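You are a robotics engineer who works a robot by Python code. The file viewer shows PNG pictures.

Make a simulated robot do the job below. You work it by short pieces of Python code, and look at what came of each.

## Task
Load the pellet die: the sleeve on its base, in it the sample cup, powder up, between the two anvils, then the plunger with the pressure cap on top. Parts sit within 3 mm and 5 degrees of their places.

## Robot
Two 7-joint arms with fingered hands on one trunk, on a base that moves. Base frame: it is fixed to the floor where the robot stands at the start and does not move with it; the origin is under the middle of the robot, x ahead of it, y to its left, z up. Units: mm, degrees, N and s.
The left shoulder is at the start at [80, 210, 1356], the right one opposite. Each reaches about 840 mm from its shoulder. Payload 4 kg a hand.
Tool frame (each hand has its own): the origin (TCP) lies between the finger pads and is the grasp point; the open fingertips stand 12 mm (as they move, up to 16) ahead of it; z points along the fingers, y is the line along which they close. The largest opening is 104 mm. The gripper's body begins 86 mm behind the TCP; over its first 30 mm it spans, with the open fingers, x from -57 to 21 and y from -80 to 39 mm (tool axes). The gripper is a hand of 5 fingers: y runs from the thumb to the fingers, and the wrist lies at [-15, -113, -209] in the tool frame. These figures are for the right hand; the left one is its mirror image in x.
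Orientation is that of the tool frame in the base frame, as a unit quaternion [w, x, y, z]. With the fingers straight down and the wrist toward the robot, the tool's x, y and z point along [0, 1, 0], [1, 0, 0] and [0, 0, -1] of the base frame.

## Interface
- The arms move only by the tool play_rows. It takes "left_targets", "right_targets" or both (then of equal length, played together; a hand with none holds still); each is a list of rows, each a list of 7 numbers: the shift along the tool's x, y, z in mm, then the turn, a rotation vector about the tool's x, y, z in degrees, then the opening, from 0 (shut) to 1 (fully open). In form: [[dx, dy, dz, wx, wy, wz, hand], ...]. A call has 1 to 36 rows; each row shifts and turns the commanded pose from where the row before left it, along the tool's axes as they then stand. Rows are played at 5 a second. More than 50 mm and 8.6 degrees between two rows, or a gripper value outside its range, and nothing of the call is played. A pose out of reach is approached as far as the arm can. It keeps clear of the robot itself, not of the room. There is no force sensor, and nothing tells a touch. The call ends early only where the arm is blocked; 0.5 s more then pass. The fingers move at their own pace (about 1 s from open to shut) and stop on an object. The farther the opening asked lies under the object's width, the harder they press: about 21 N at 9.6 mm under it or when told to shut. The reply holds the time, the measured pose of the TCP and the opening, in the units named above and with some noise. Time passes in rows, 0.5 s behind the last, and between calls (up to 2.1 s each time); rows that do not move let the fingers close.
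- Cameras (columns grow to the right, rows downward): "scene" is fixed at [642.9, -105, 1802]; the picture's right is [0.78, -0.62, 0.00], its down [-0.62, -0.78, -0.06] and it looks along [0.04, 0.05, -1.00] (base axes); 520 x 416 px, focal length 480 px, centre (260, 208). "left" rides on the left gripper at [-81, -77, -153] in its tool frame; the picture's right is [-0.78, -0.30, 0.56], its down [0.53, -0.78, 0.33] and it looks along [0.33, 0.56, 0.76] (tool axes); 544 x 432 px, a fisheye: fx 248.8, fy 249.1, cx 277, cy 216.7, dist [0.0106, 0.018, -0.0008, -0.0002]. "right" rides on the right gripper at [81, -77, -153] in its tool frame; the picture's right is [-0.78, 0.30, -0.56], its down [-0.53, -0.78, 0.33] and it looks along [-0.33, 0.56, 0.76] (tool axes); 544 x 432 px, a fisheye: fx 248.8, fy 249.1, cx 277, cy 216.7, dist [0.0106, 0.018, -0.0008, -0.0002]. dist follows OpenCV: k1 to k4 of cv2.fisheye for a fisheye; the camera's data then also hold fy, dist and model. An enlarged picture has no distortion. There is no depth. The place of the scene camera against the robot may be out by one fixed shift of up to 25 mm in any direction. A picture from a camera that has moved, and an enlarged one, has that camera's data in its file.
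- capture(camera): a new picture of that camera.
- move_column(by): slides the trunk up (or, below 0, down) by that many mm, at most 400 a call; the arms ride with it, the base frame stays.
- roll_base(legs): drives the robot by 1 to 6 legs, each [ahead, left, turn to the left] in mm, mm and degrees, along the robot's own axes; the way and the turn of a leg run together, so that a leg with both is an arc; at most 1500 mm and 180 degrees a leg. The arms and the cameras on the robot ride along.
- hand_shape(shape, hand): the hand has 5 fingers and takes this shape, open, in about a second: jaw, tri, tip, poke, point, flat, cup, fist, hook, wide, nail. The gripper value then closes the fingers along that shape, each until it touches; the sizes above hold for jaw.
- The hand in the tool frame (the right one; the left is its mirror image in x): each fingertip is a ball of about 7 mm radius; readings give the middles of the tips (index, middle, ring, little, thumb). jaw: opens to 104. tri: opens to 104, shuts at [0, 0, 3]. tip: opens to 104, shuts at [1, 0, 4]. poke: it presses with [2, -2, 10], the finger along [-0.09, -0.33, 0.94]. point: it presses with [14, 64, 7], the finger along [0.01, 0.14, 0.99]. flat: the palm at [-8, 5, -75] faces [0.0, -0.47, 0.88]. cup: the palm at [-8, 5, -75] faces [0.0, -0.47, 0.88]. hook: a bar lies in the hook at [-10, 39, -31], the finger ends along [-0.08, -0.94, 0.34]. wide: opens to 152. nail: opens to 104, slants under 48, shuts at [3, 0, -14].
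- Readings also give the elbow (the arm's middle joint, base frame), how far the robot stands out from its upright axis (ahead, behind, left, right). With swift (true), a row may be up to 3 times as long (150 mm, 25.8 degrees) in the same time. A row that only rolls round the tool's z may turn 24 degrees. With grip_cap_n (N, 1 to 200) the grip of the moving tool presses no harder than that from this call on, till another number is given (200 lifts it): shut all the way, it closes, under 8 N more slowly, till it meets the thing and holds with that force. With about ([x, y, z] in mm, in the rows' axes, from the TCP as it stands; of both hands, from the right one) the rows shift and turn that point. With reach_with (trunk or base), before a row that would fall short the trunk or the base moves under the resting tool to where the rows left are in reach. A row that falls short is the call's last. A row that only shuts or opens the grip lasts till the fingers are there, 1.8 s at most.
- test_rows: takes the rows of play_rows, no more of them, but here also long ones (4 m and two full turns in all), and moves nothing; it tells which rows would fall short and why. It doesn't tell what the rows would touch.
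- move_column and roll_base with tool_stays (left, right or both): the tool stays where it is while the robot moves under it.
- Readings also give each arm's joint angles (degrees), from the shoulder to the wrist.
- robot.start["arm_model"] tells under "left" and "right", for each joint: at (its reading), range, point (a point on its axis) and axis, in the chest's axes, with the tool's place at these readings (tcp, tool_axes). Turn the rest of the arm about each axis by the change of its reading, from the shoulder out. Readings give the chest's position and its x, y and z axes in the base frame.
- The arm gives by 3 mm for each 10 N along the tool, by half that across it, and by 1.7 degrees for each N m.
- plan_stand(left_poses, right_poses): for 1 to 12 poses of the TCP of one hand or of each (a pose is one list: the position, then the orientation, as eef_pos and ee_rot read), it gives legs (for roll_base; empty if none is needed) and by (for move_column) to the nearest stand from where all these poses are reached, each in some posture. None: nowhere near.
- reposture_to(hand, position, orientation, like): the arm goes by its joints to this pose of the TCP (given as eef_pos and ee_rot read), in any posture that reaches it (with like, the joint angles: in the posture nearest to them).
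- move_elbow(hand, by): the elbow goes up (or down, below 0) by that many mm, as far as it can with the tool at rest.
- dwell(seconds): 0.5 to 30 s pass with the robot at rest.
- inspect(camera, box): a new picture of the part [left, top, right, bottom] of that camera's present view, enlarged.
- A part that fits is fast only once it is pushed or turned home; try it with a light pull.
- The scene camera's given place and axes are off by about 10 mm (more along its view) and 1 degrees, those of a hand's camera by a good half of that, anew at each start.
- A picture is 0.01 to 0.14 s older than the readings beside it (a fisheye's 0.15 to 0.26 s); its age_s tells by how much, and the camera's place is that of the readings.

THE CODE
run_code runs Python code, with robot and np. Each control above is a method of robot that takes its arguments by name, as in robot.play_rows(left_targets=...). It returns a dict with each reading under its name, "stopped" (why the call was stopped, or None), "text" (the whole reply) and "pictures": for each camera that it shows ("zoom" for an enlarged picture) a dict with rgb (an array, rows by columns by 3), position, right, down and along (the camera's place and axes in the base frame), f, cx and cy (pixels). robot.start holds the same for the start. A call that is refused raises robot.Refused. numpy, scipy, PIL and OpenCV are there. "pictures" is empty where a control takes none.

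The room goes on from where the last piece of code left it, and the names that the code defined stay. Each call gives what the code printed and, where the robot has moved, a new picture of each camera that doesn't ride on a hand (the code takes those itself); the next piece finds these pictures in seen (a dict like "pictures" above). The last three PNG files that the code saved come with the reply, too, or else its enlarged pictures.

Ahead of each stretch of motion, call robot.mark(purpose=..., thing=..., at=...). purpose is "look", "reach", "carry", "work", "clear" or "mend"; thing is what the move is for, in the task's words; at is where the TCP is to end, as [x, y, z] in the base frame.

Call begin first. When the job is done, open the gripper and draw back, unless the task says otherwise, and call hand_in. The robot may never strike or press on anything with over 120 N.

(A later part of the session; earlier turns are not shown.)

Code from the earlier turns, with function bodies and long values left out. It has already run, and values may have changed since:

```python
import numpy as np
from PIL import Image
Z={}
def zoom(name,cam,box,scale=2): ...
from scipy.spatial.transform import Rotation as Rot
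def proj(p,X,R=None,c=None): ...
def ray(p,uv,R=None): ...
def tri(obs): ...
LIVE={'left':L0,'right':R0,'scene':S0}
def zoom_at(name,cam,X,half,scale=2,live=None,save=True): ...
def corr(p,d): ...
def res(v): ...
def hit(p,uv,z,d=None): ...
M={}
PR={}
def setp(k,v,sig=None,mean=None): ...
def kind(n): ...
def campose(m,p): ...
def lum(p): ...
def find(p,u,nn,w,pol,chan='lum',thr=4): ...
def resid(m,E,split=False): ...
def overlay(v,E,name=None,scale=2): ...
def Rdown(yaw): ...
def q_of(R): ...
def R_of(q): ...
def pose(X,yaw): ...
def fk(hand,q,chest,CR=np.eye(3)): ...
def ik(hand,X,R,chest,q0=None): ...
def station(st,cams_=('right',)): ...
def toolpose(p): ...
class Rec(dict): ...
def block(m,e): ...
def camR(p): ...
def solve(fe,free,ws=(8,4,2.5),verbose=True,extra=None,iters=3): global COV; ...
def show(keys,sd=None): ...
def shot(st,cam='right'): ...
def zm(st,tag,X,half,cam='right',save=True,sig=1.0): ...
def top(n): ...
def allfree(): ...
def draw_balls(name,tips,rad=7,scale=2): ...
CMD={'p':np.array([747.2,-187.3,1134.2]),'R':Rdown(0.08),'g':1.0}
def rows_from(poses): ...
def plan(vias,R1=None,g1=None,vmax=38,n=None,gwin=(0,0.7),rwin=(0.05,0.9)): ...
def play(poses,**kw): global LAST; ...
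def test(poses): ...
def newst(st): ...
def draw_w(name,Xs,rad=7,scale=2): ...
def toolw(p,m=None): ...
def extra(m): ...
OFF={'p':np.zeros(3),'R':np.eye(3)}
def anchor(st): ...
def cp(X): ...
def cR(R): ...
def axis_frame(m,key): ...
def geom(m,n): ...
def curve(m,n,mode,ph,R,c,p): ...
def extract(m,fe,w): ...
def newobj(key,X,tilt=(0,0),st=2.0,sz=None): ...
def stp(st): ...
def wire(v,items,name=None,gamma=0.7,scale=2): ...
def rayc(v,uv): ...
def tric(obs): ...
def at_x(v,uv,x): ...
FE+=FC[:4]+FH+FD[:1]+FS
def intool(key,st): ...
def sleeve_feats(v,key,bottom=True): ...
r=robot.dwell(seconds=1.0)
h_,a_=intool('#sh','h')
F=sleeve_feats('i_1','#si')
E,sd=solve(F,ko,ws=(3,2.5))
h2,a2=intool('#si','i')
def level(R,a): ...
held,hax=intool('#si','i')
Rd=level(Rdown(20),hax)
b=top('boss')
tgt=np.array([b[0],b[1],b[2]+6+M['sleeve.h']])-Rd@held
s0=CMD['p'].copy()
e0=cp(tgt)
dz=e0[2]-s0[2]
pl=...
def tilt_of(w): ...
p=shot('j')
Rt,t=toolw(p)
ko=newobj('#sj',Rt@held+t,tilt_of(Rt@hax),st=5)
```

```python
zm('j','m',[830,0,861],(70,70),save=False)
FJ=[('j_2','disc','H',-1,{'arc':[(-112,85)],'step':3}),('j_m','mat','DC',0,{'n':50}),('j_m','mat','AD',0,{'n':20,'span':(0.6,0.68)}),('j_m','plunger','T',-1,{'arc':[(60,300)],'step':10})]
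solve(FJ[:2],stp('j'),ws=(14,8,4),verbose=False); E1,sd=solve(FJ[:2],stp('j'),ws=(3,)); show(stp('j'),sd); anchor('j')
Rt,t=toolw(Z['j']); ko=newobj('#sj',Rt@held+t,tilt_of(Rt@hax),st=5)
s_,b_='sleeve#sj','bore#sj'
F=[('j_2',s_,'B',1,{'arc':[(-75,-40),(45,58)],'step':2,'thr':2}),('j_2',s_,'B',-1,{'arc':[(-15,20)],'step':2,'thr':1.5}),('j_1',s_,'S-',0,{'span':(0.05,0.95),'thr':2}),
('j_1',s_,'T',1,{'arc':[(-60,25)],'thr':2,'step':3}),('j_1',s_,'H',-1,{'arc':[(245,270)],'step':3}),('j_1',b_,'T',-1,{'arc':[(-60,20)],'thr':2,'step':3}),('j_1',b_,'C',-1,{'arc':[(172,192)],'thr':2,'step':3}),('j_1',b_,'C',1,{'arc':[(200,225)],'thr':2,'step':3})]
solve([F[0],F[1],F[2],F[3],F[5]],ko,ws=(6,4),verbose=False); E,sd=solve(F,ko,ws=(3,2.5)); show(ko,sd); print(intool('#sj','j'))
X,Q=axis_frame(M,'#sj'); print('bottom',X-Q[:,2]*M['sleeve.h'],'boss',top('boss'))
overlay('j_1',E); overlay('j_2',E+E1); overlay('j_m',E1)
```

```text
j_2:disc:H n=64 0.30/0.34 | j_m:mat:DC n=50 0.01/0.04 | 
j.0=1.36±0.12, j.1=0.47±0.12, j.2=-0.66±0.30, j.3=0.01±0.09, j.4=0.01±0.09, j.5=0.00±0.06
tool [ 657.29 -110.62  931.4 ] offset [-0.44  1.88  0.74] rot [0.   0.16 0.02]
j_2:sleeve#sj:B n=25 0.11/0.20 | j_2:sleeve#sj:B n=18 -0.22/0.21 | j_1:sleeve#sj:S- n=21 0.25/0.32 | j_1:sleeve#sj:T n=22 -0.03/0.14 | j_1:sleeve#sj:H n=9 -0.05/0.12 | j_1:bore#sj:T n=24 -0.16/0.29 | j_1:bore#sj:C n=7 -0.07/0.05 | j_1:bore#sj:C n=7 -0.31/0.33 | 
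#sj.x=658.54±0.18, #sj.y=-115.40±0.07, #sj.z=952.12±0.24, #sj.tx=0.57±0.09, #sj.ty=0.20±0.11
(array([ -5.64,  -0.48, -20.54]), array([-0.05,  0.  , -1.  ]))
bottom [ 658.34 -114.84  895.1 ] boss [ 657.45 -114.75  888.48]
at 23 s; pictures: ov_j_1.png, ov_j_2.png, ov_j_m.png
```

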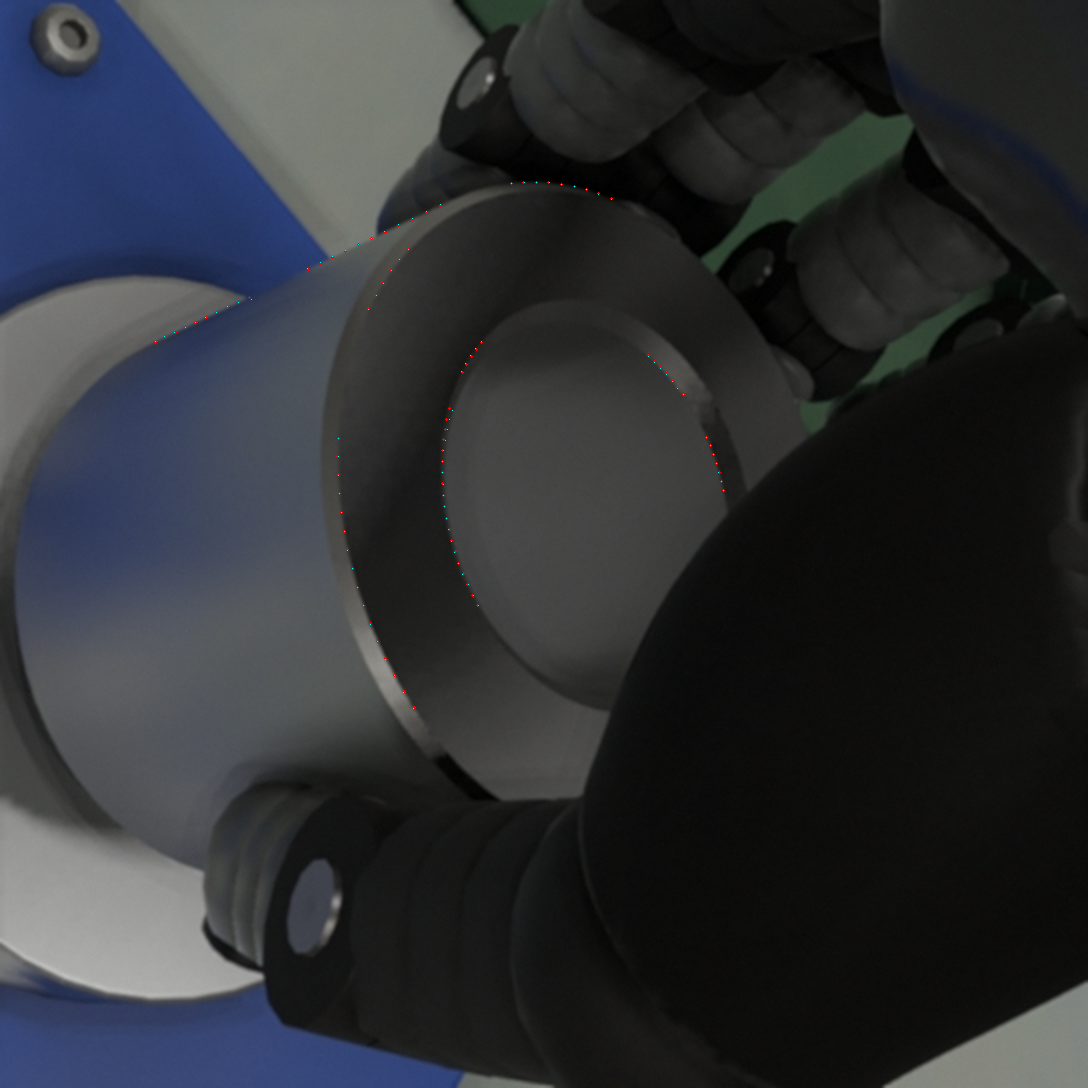

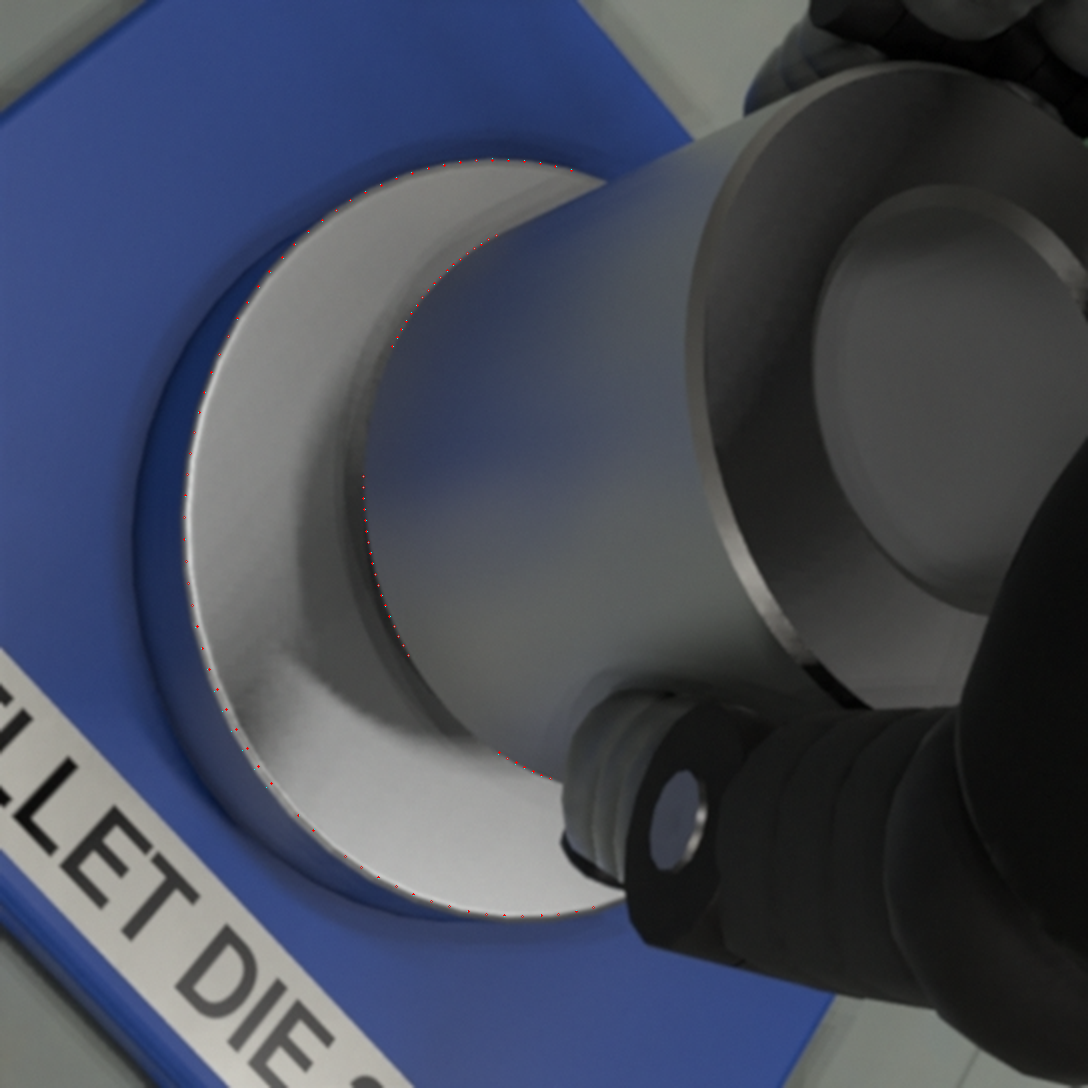

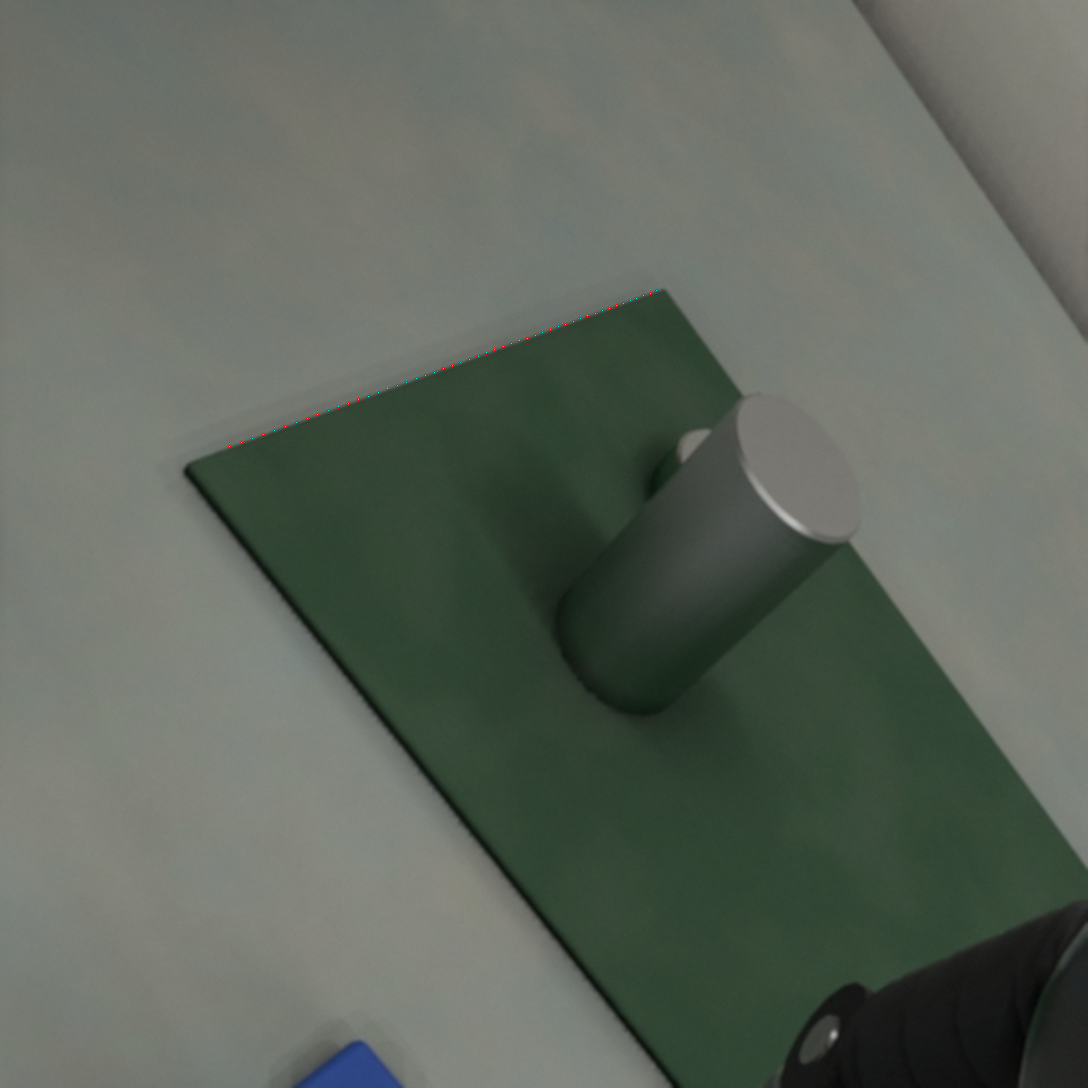

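```python
held,hax=intool('#sj','j'); Rt,t=toolw(Z['j'])
Rd=level(Rt,hax); b=top('boss')
def at_bottom(z,h,xy=None): 
    xy=b[:2] if xy is None else xy
    return np.array([xy[0],xy[1],z+h])-Rd@held
tgt=at_bottom(M['disc.z']-0.8,M['sleeve.h'])
robot.mark(purpose='carry',thing='sleeve',at=[float(a) for a in tgt])
pl=[(cp(at_bottom(z,M['sleeve.h'])),cR(Rd),0.0) for z in (893.5,891.5,889,886.5,884,882,880.6,M['disc.z']-0.8)]
play(pl)
p=shot('k'); Rt,t=toolw(p); ko=newobj('#sk',Rt@held+t,tilt_of(Rt@hax),st=5)
zm('k','1',top('sleeve#sk')+[0,0,-10],62,sig=1.5,save=False); zm('k','2',top('disc')+[0,0,5],58,sig=1.5,save=False); zm('k','m',[830,0,861],(70,70),save=False)
def seat_feats(st,key):
    s_,b_='sleeve'+key,'bore'+key; a,b2=st+'_1',st+'_2'
    return [(b2,s_,'B',1,{'arc':[(-75,-40),(45,58)],'step':2,'thr':2}),(b2,s_,'B',-1,{'arc':[(-15,20)],'step':2,'thr':1.5}),(a,s_,'S-',0,{'span':(0.05,0.95),'thr':2}),
(a,s_,'T',1,{'arc':[(-60,25)],'thr':2,'step':3}),(a,s_,'H',-1,{'arc':[(245,270)],'step':3}),(a,b_,'T',-1,{'arc':[(-60,20)],'thr':2,'step':3}),(a,b_,'C',-1,{'arc':[(172,192)],'thr':2,'step':3}),(a,b_,'C',1,{'arc':[(200,225)],'thr':2,'step':3})]
FK=[('k_2','disc','H',-1,{'arc':[(-105,85)],'step':3}),('k_m','mat','DC',0,{'n':50})]
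E1,sd=solve(FK,stp('k'),ws=(14,8,4,3)); anchor('k')
Rt,t=toolw(Z['k']); ko=newobj('#sk',Rt@held+t,tilt_of(Rt@hax),st=5); F=seat_feats('k','#sk')[2:]
solve([F[0],F[1],F[3]],ko,ws=(6,4),verbose=False); E,sd=solve(F,ko,ws=(3,2.5)); show(ko,sd); print(intool('#sk','k'))
X,Q=axis_frame(M,'#sk'); print('bottom',X-Q[:,2]*M['sleeve.h'],'disc',top('disc'))
overlay('k_1',E); overlay('k_2',E+E1)
```

```text
t=25.1 rows=8 stopped=None pos=[655.6, -112.0, 917.8] err=[-1.11  0.05  2.36] roterr=[-0.09  0.03 -0.1 ] open=44.9
  tips [5.2, 30.7, 4.0] [-10.2, 32.0, 4.0] [0.1, -34.5, 2.5] q [13.7, -22.4, -12.9, 116.0, 8.2, -59.0, -26.5] chest [303.9, 39.9, 1355.7]
k_2:disc:H n=57 0.26/0.38 | k_m:mat:DC n=50 0.01/0.04 | 
tool [ 656.03 -110.81  916.81] offset [-0.68  1.24  1.37] rot [-0.07  0.03 -0.05]
k_1:sleeve#sk:S- n=23 0.03/0.11 | k_1:sleeve#sk:T n=22 -0.02/0.14 | k_1:sleeve#sk:H n=9 -0.02/0.16 | k_1:bore#sk:T n=23 -0.02/0.22 | k_1:bore#sk:C n=7 0.05/0.05 | k_1:bore#sk:C n=6 -0.09/0.08 | 
#sk.x=656.66±0.81, #sk.y=-115.21±0.31, #sk.z=938.21±0.96, #sk.tx=0.20±0.15, #sk.ty=-0.08±0.49
(array([ -5.35,  -0.9 , -21.17]), array([-0.05, -0.  , -1.  ]))
bottom [ 656.73 -115.01  881.19] disc [ 657.45 -114.75  880.72]
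at 25 s; pictures: scene, ov_k_1.png, ov_k_2.png
```

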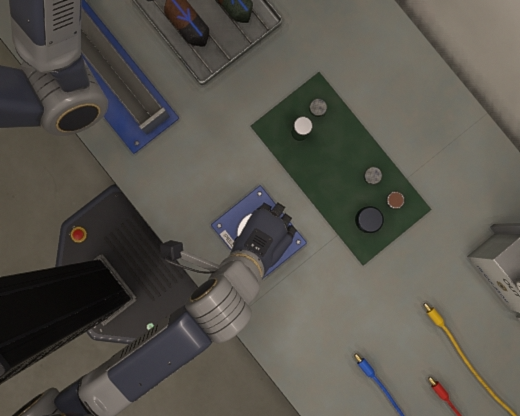

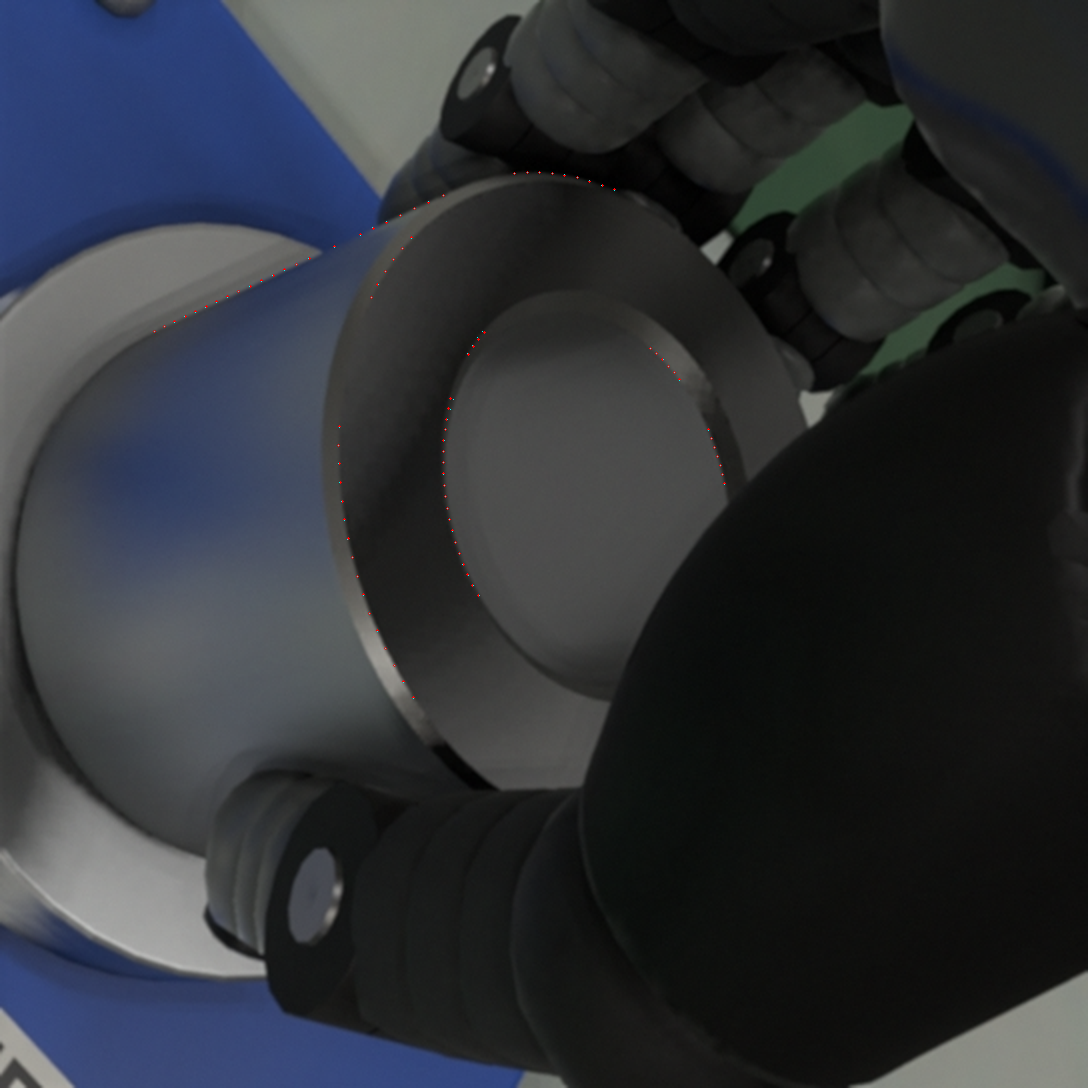

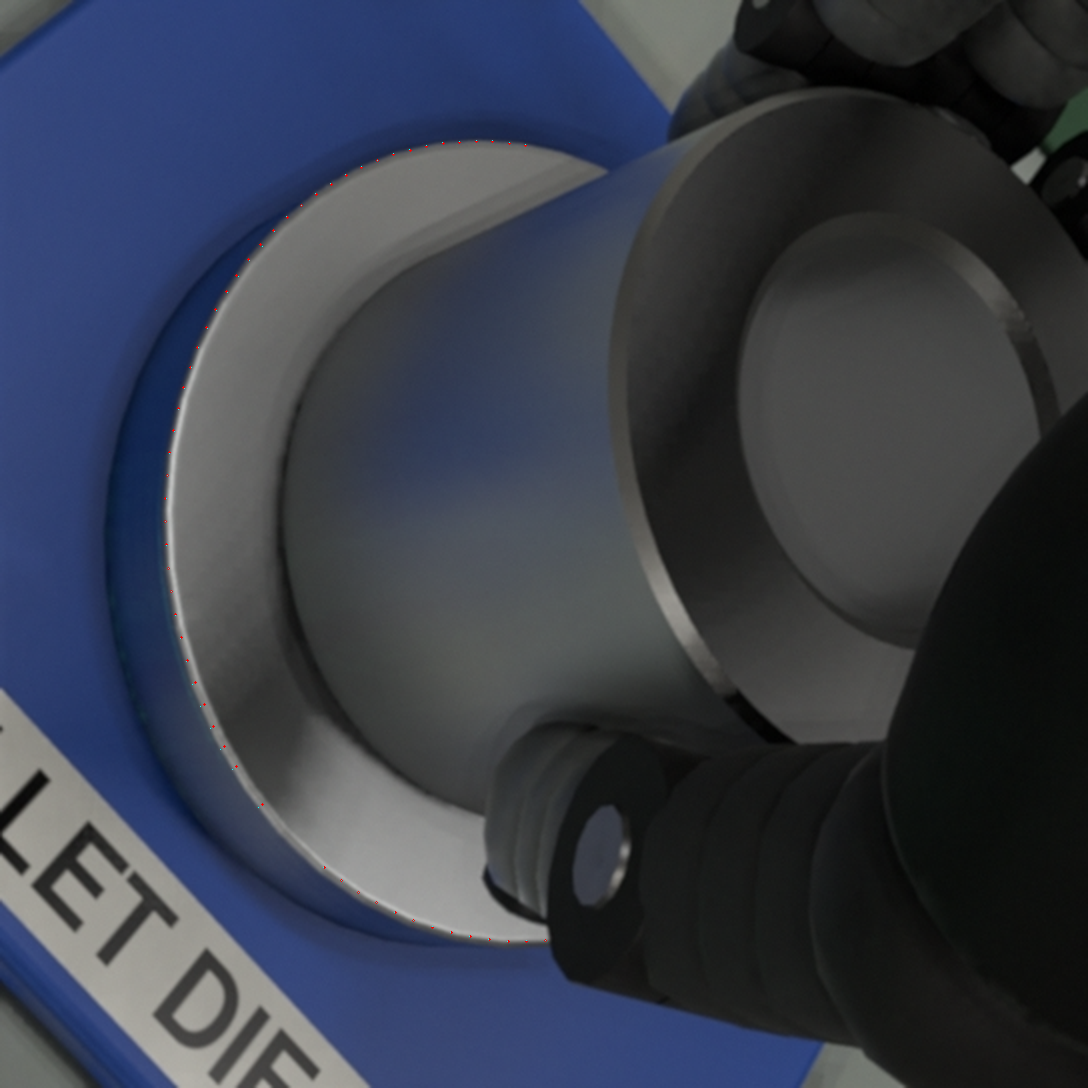

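```python
robot.mark(purpose='clear',thing='sleeve',at=[656.,-111.,960.])
play([(CMD['p'].copy(),CMD['R'].copy(),0.8)])
OFF['p']=np.array([-0.3,1.9,0.0]); OFF['R']=Rot.from_rotvec(np.radians([0,0.2,-0.15])).as_matrix()
Rg=Rdown(20); a1=top('anv1'); tgt=np.array([a1[0],a1[1],M['mat.z']+13.8])
robot.mark(purpose='reach',thing='first anvil',at=[float(a) for a in tgt])
s0=CMD['p'].copy(); e0=cp(tgt+[0,0,36])
pl=plan([s0+[0,0,26],s0+[14,-3,52],s0+[100,-20,56],e0+[-30,6,22],e0],cR(Rg),0.8,vmax=36,rwin=(0.25,0.9))
print(np.array([p_[0] for p_ in pl]))
play(pl)
r=robot.hand_shape(shape='tri',hand='right'); CMD['g']=1.0; LAST=r; print(r['right_eef_pos'],r['right_opening'],r['right_fingertips'])
```

```text
t=26.3 rows=1 stopped=None pos=[655.1, -112.1, 917.3] err=[-1.61 -0.05  1.86] roterr=[-0.21  0.26 -0.1 ] open=84.9
  tips [6.3, 49.1, 4.1] [-11.1, 48.5, 3.9] [0.6, -49.9, 3.8] q [13.7, -22.2, -12.9, 115.8, 8.1, -59.1, -26.4] chest [302.9, 40.7, 1356.0]
[[ 656.71 -112.05  920.51]
 [ 656.71 -112.05  934.64]
 [ 660.49 -112.87  955.55]
 [ 681.43 -117.21  968.78]
 [ 712.21 -123.15  970.64]
 [ 745.44 -129.7   971.39]
 [ 779.17 -137.13  969.05]
 [ 810.64 -144.77  959.25]
 [ 838.48 -151.58  946.42]
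 [ 862.19 -157.02  934.05]
 [ 880.07 -160.72  922.7 ]
 [ 890.94 -162.84  913.92]
 [ 894.78 -163.57  910.69]]
t=29.3 rows=13 stopped=None pos=[894.7, -164.2, 911.8] err=[-0.08 -0.63  1.11] roterr=[-0.    0.2  -0.04] open=83.7
  tips [6.3, 49.1, 4.1] [-11.1, 48.5, 3.9] [0.1, -49.5, 3.2] q [13.9, 26.4, -11.3, 68.5, 21.1, -60.5, -27.1] chest [305.3, 40.4, 1355.5]
[894.3, -164.2, 911.8] 98.9 [[9.2, 58.4, 2.6], [-9.5, 59.0, 4.2], [-25.3, -8.3, -51.0], [-35.9, -9.3, -55.9], [-0.1, -59.9, 2.2]]
at 30 s; pictures: scene
```

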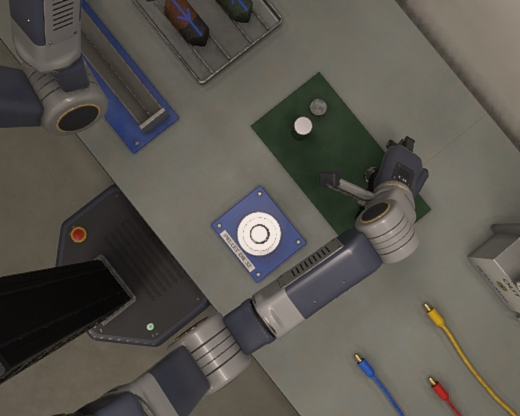

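```python
p=shot('m'); Image.fromarray(p['rgb']).resize((1088,864),Image.LANCZOS).save('R.png')
zm('m','1',top('anv1'),36,sig=1.5,save=False); zm('m','2',(top('plunger')+top('anv2'))/2,50,sig=1.3,save=False); zm('m','m',[880,-60,860],130,save=False); zm('m','3',top('cap'),44,save=False)
FM=[('m_1','anv1','T',-1,{'arc':[(60,345)]}),('m_2','plunger','T',-1,{'arc':[(40,350)]}),('m_2','anv2','T',-1,{'arc':[(50,340)]}),('m_m','mat','AD',0,{'n':40,'span':(0.5,0.97)}),('m_m','mat','DC',0,{'n':60})]
solve(FM,stp('m'),ws=(24,12,6),verbose=False); E,sd=solve(FM,stp('m'),ws=(3,2.5)); anchor('m')
wire('m_1',[('anv1','T C B')])
LIVE['scene']=dict(seen['scene'],cam='scene'); zm('m','S',[657,-115,938],(43,35),cam='scene')
```

```text
m_1:anv1:T n=38 -0.13/0.58 | m_2:plunger:T n=54 -0.11/0.26 | m_2:anv2:T n=46 0.04/0.23 | m_m:mat:AD n=40 0.06/0.06 | m_m:mat:DC n=56 -0.06/0.05 | 
tool [ 894.56 -162.03  910.47] offset [-0.22  1.54 -0.23] rot [-0.01 -0.03 -0.04]
at 30 s; pictures: R.png, w_m_1.png, m_S.png
```

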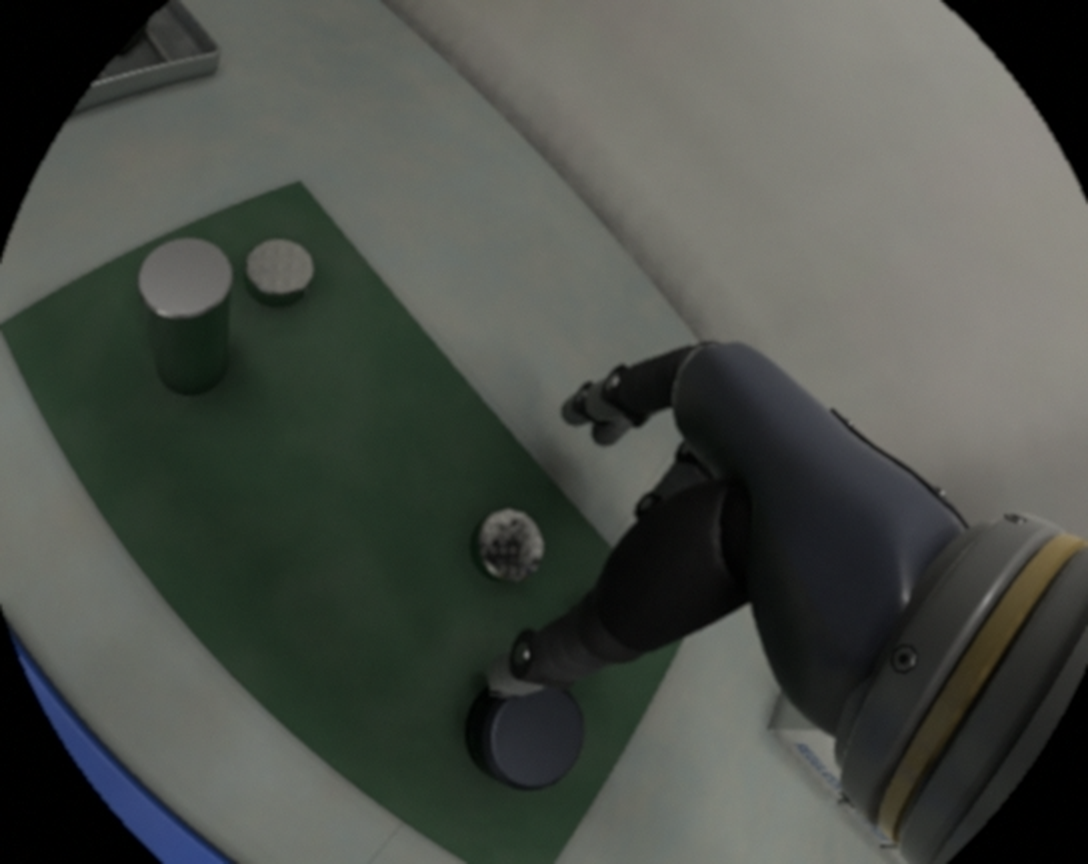

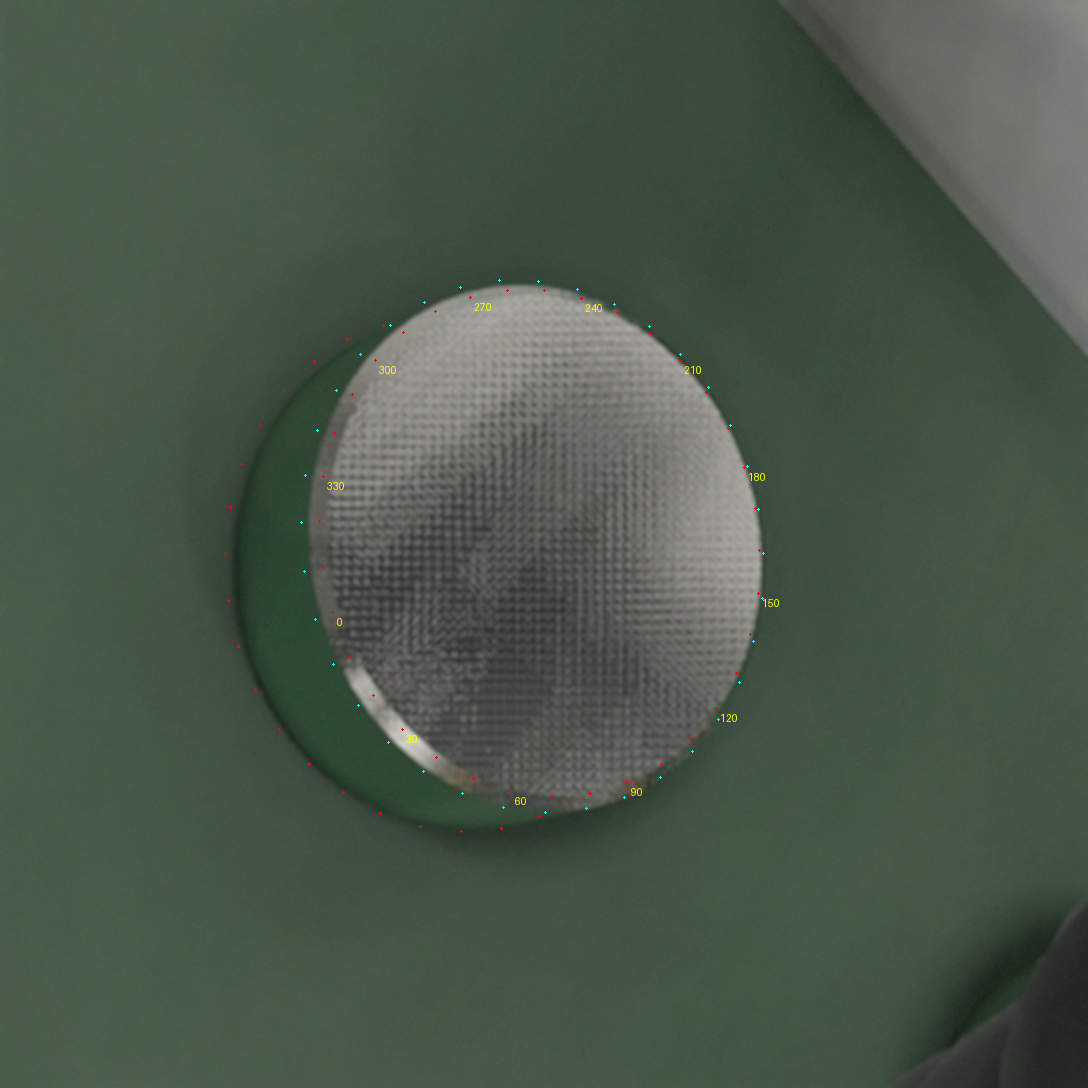

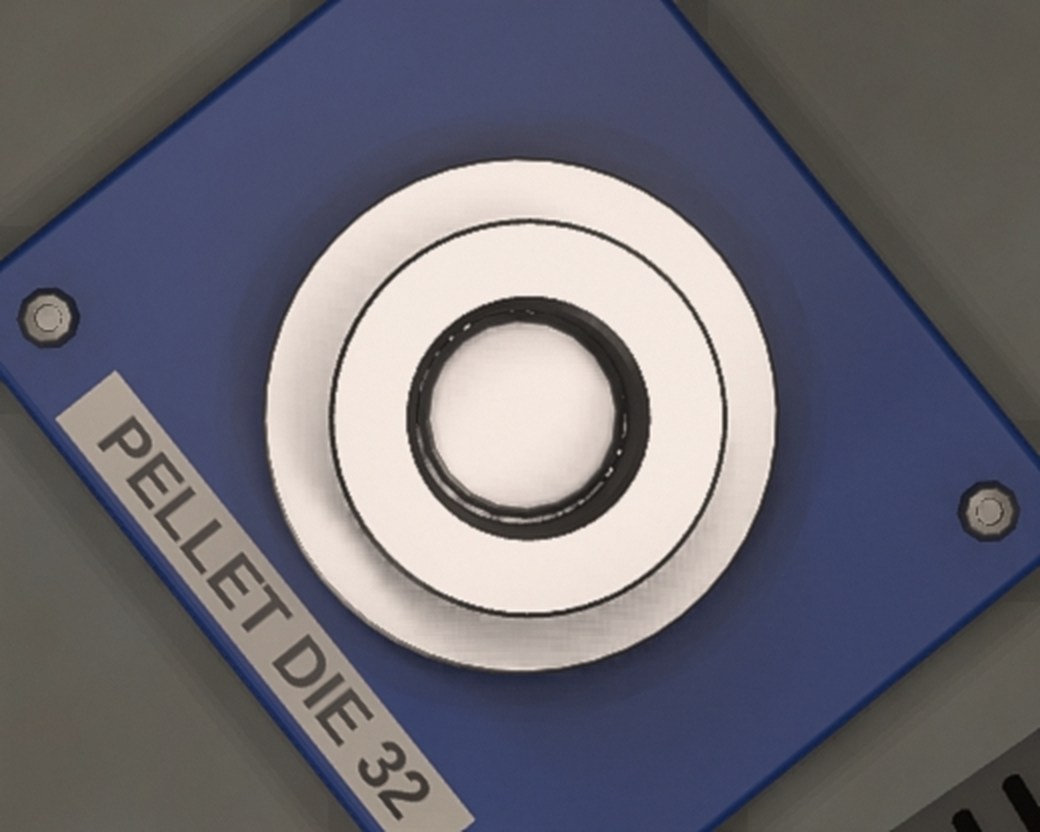

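```python
for key in ('#sf','#sg','#sh','#si','#sj','#sk'):
    for a in ('x','y','z','tx','ty'): M.pop(f'{key}.{a}',None); PR.pop(f'{key}.{a}',None)
for s_ in 'fghi':
    for k in stp(s_): M.pop(k,None)
setp('sleeve@die.x',M['boss.x']); setp('sleeve@die.y',M['boss.y'])
M['anv.r']=15.95; M['anv.c']=0.7; M['disc.r']=40.1; M['disc.c']=0.6
FE3=[]
for v,n,mode,pol,o in FE:
    if n in('anv1','anv2'):
        if v.startswith('S_'): FE3.append((v,n,'H',-1,{'arc':[(100,260)],'w':.7}))
        elif o.get('arc',[(0,0)])[0]==(60,115): continue
        else: FE3.append((v,n,'H',-1,{'arc':[(140,220)]}))
    else: FE3.append((v,n,mode,pol,o))
FM=[('m_1','anv1','H',-1,{'step':3}),('m_2','plunger','T',-1,{'arc':[(60,130),(230,300)]}),('m_2','anv2','H',-1,{'arc':[(140,220)]}),('m_m','mat','AD',0,{'n':40,'span':(0.5,0.97)}),('m_m','mat','DC',0,{'n':60})]
FSD=[('m_S','sleeve@die','T',-1,{'w':.6}),('m_S','bore@die','T',1,{}),('m_S','disc','T',-1,{})]
solve(FSD[1:2],['sleeve@die.x','sleeve@die.y'],ws=(8,4),verbose=False)
F1=[('e_2','plunger','T',-1,{'arc':[(40,140),(220,350)]}),('e_m','mat','AD',0,{'n':40,'span':(0.7,0.97)}),('e_m','mat','DC',0,{'n':60}),('e_1','sleeve#s3','C',-1,{'arc':[(-50,40)]}),('e_1','bore#s3','C',1,{'arc':[(180,290)],'thr':2})]
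FE=FE3+FM+FSD+F1+FJ[:2]+FK
E,sd=solve(FE,allfree(),ws=(3,2.5),verbose=('m_','j_','k_','d_2'),extra=extra)
show([k for k in allfree() if not k.startswith(('left','scene','#','A.','B.','C.','D.')) and k[1]!='.'],sd)
anchor('m'); overlay('m_1',E)
```

```text
d_2:disc:H n=95 -0.10/0.24 | m_1:anv1:H n=104 -0.04/0.43 | m_2:plunger:T n=24 0.06/0.28 | m_2:anv2:H n=16 -0.14/0.11 | m_m:mat:AD n=40 0.04/0.04 | m_m:mat:DC n=56 -0.02/0.05 | m_S:sleeve@die:T n=72 -0.07/0.07 | m_S:bore@die:T n=72 -0.13/0.12 | m_S:disc:T n=72 0.03/0.10 | j_2:disc:H n=61 0.12/0.24 | j_m:mat:DC n=50 0.00/0.04 | k_2:disc:H n=55 0.18/0.28 | k_m:mat:DC n=50 0.00/0.03 | 
right0=-1.06±0.32, right1=-1.59±0.38, right2=-1.51±0.87, right3=0.17±0.08, right4=-0.07±0.07, right5=0.79±0.09, boss.x=657.12±0.61, boss.y=-114.96±0.50, sleeve.x=847.22±0.66, sleeve.y=-93.59±0.47, plunger.x=837.33±0.67, plunger.y=-11.91±0.48, anv1.x=893.43±0.72, anv1.y=-161.68±0.53, anv2.x=892.58±0.74, anv2.y=3.43±0.53, cup.x=898.41±0.76, cup.y=-224.07±0.57, cap.x=835.43±0.70, cap.y=-221.77±0.53, mat.z=861.32±0.87, boss.z=888.79±0.84, disc.z=881.07±0.84, sleeve.h=56.78±0.24, sleeve.r=29.08±0.06, sleeve.c=0.95±0.03, plunger.h=60.79±0.24, plunger.r=16.12±0.05, plunger.c=0.80±0.05, anv.h=13.09±0.41, anv.r=15.83±0.04, anv.c=0.89±0.43, cup.h=10.80±0.40, cup.r=15.92±0.16, cup.c=0.93±0.37, cap.r=24.65±0.06, boss.r=14.70±0.06, boss.c=0.45±0.06, disc.r=39.83±0.08, disc.c=0.36±0.05, bore.r=16.25±0.04, bore.c=1.48±0.03, powder.r=14.54±0.03, powder.h=0.13±0.37, sleeve@die.x=656.98±0.61, sleeve@die.y=-115.16±0.50
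tool [ 893.91 -162.19  910.67] offset [-0.87  1.38 -0.03] rot [ 0.03 -0.02 -0.07]
at 30 s; pictures: ov_m_1.png
```

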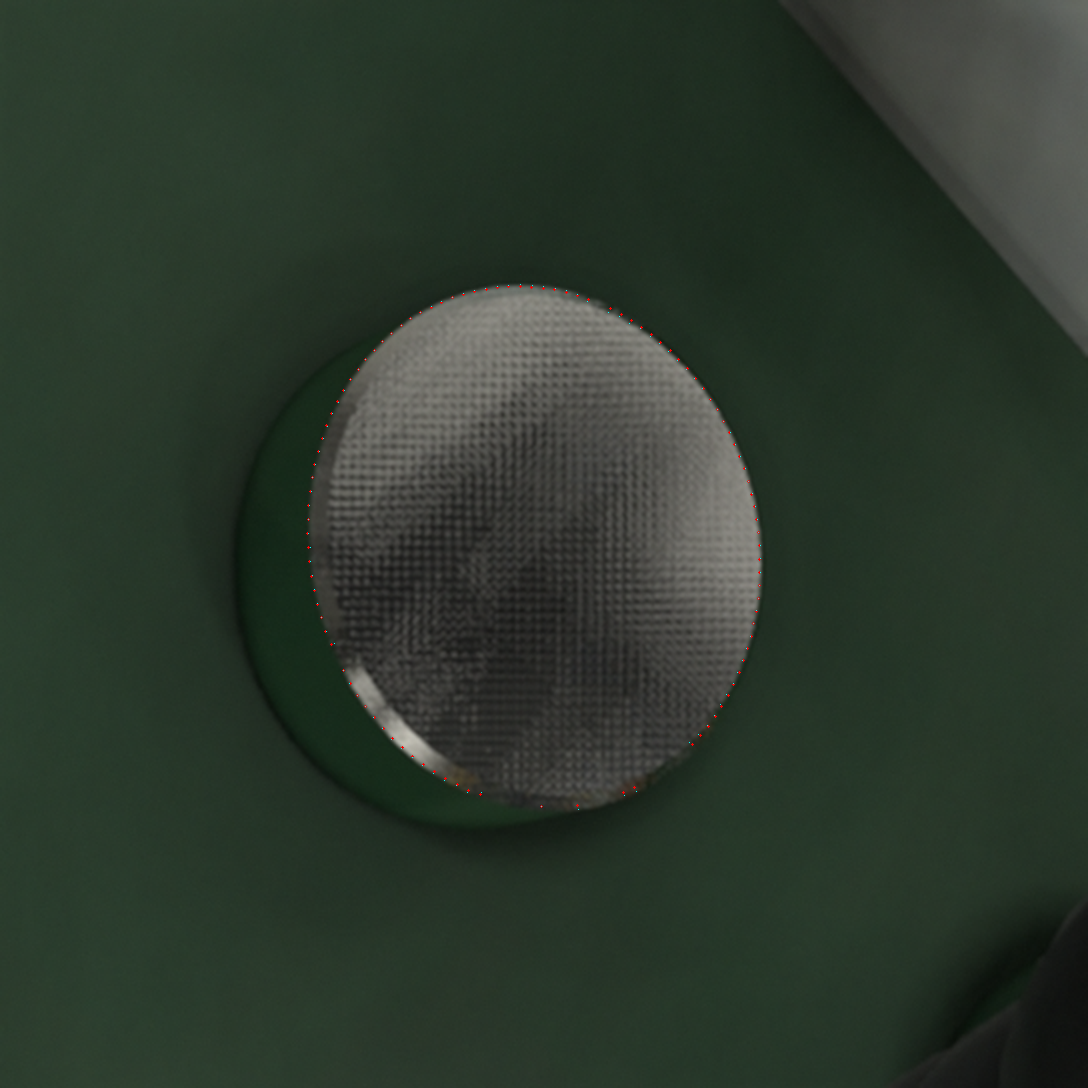

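```python
a1=top('anv1'); Rg=Rdown(20); tgt=np.array([a1[0],a1[1],M['mat.z']+13.9])-Rg@np.array([0,0.5,0])
robot.mark(purpose='reach',thing='first anvil',at=[float(a) for a in tgt])
pl=plan([cp(tgt+[0,0,18]),cp(tgt)],cR(Rg),0.44,n=6,gwin=(0,0.6),rwin=(0,0.6))
play(pl)
p=shot('n'); Image.fromarray(p['rgb']).resize((1088,864),Image.LANCZOS).save('R.png')
def matshots(st,a='anv2',plunger=True):
    F=[]
    zm(st,'m',[880,-60,860],130,save=False); F+=[(st+'_m','mat','AD',0,{'n':40,'span':(0.55,0.97)}),(st+'_m','mat','DC',0,{'n':60})]
    zm(st,'2',(top('plunger')+top('anv2'))/2,50,sig=1.3,save=False)
    if plunger: F+=[(st+'_2','plunger','H',-1,{'arc':[(150,210)]}),(st+'_2','plunger','C',-1,{'arc':[(-10,30)],'w':.6})]
    if a: F+=[(st+'_2','anv2','H',-1,{'arc':[(140,220)]})]
    return F
zm('n','1',top('anv1'),44,sig=1.5,save=False)
FN=matshots('n')+[('n_1','anv1','H',-1,{'step':3,'arc':[(-100,40),(150,200)]})]
solve(FN,stp('n'),ws=(20,10,5),verbose=False); E,sd=solve(FN,stp('n'),ws=(3,2.5)); anchor('n')
Rt,t=toolw(Z['n']); print('anvil top in tool',Rt.T@(top('anv1')-t),'tcp over mat',t[2]-M['mat.z'])
wire('n_1',[('anv1','T C B')])
```

```text
t=31.9 rows=6 stopped=None pos=[893.2, -164.6, 876.2] err=[-0.62 -1.37  0.95] roterr=[-0.03 -0.11  0.04] open=44.3
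  tips [7.5, 28.9, 4.4] [-9.4, 29.4, 4.2] [-0.2, -29.4, 2.9] q [13.6, 25.5, -11.2, 62.9, 22.2, -54.4, -29.6] chest [305.2, 40.4, 1355.5]
n_m:mat:AD n=40 0.02/0.03 | n_m:mat:DC n=36 -0.09/0.19 | n_2:plunger:C n=8 0.12/0.14 | n_2:anv2:H n=16 -0.09/0.19 | n_1:anv1:H n=61 0.30/0.22 | 
tool [ 892.87 -162.29  875.19] offset [-0.96  0.94 -0.06] rot [ 0.07 -0.16  0.02]
anvil top in tool [0.38 0.73 0.78] tcp over mat 13.864538155394712
at 32 s; pictures: scene, R.png, w_n_1.png
```

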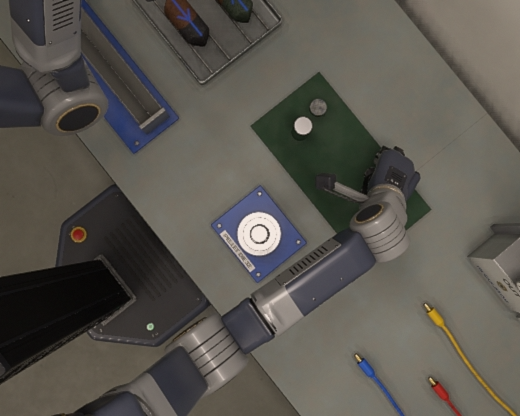

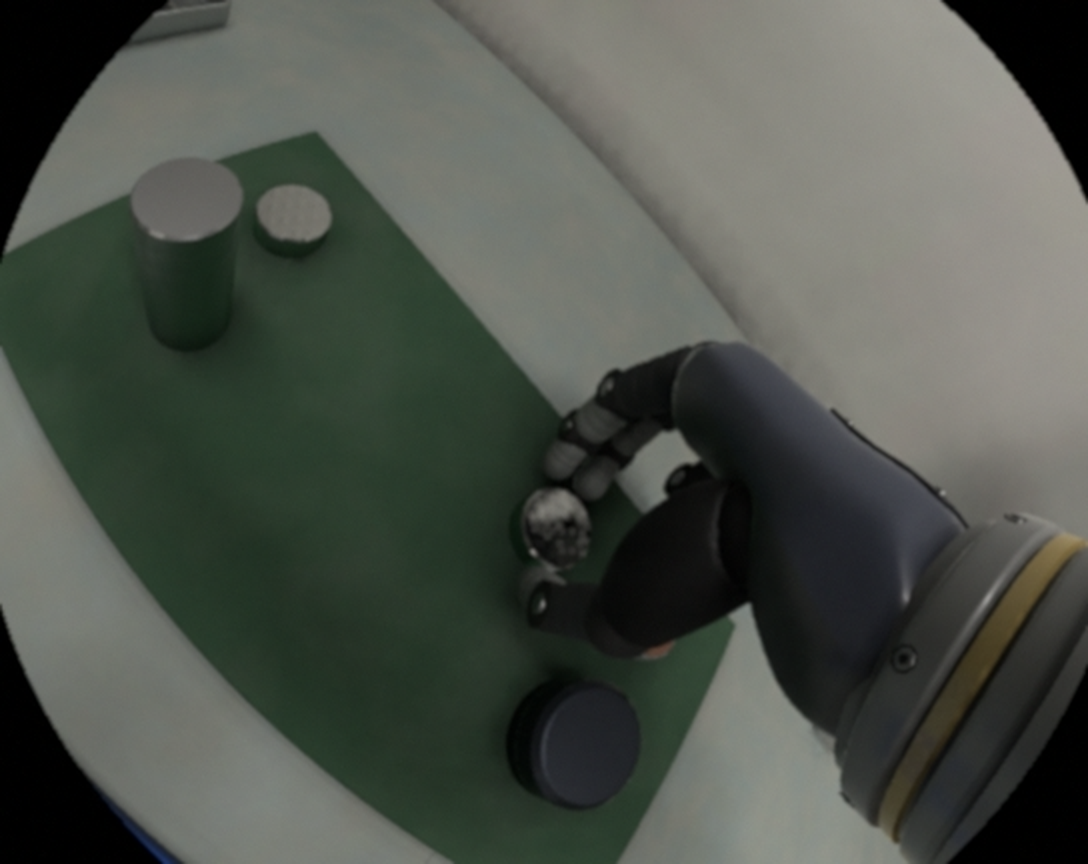

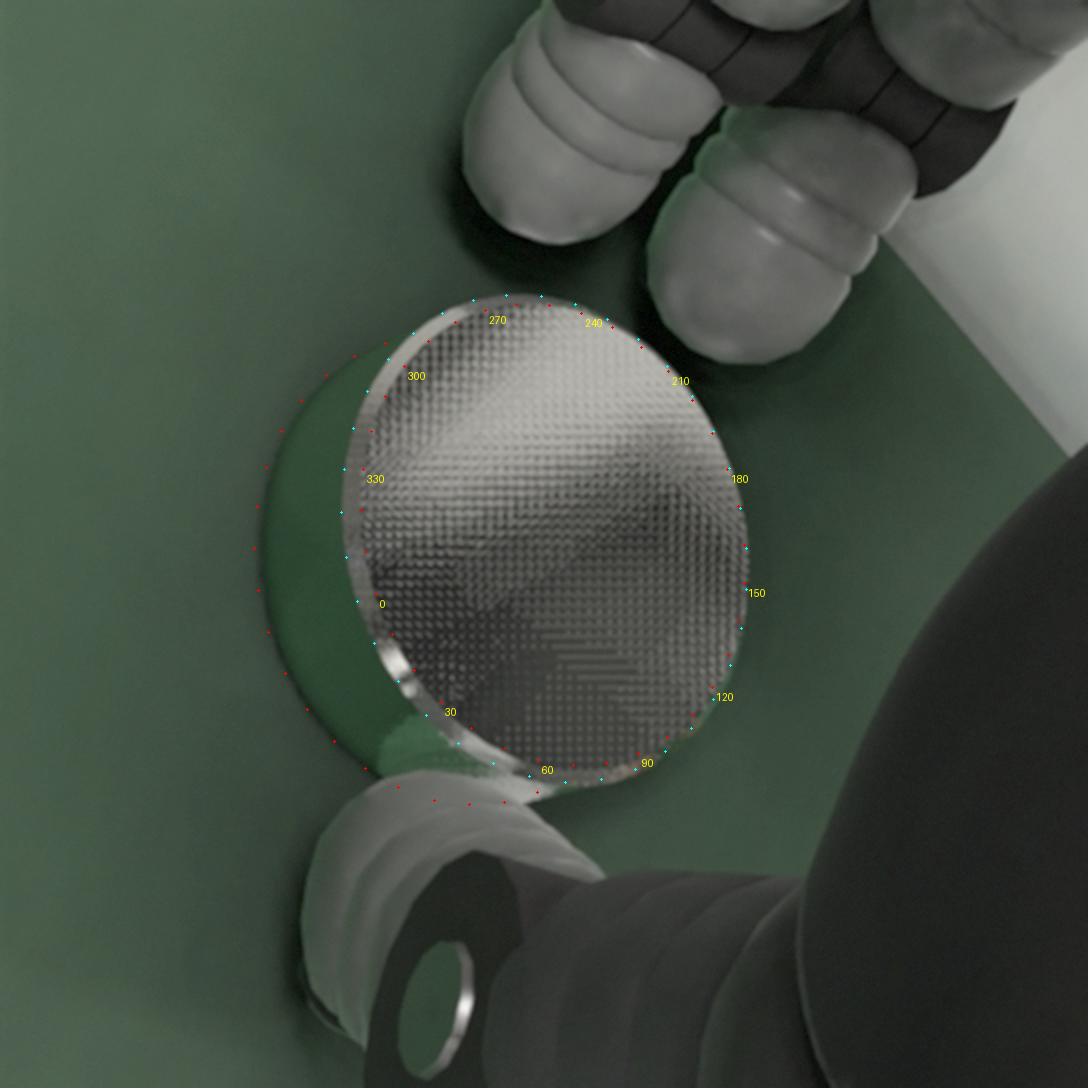

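```python
robot.mark(purpose='reach',thing='first anvil',at=[float(a) for a in t])
play([(CMD['p']+[0,0,-0.3],CMD['R'].copy(),0.44),(CMD['p']+[0,0,-0.3],CMD['R'].copy(),0.0),(CMD['p']+[0,0,-0.3],CMD['R'].copy(),0.0)],grip_cap_n=8)
p=shot('p'); zm('p','1',top('anv1'),44,sig=1.5,save=False)
FP=matshots('p'); solve(FP,stp('p'),ws=(20,10,5),verbose=False); E,sd=solve(FP,stp('p'),ws=(3,2.5)); anchor('p')
ko=newobj('#a1',top('anv1'),st=5)
wire('p_1',[('anv#a1','T C B')])
```

```text
t=33.6 rows=3 stopped=None pos=[893.5, -163.2, 874.5] err=[-0.32  0.03 -0.45] roterr=[-0.03 -0.11  0.04] open=26.4
  tips [9.1, 19.0, 3.9] [-9.1, 19.1, 3.3] [1.2, -20.4, 3.2] q [13.5, 25.5, -11.3, 62.7, 22.2, -54.2, -29.6] chest [305.2, 40.4, 1355.5]
p_m:mat:AD n=40 0.02/0.02 | p_m:mat:DC n=34 -0.00/0.09 | p_2:plunger:C n=8 0.02/0.07 | p_2:anv2:H n=16 0.01/0.05 | 
tool [ 892.94 -161.89  874.19] offset [-0.88  1.33 -0.76] rot [ 0.03 -0.21  0.03]
at 34 s; pictures: scene, w_p_1.png
```

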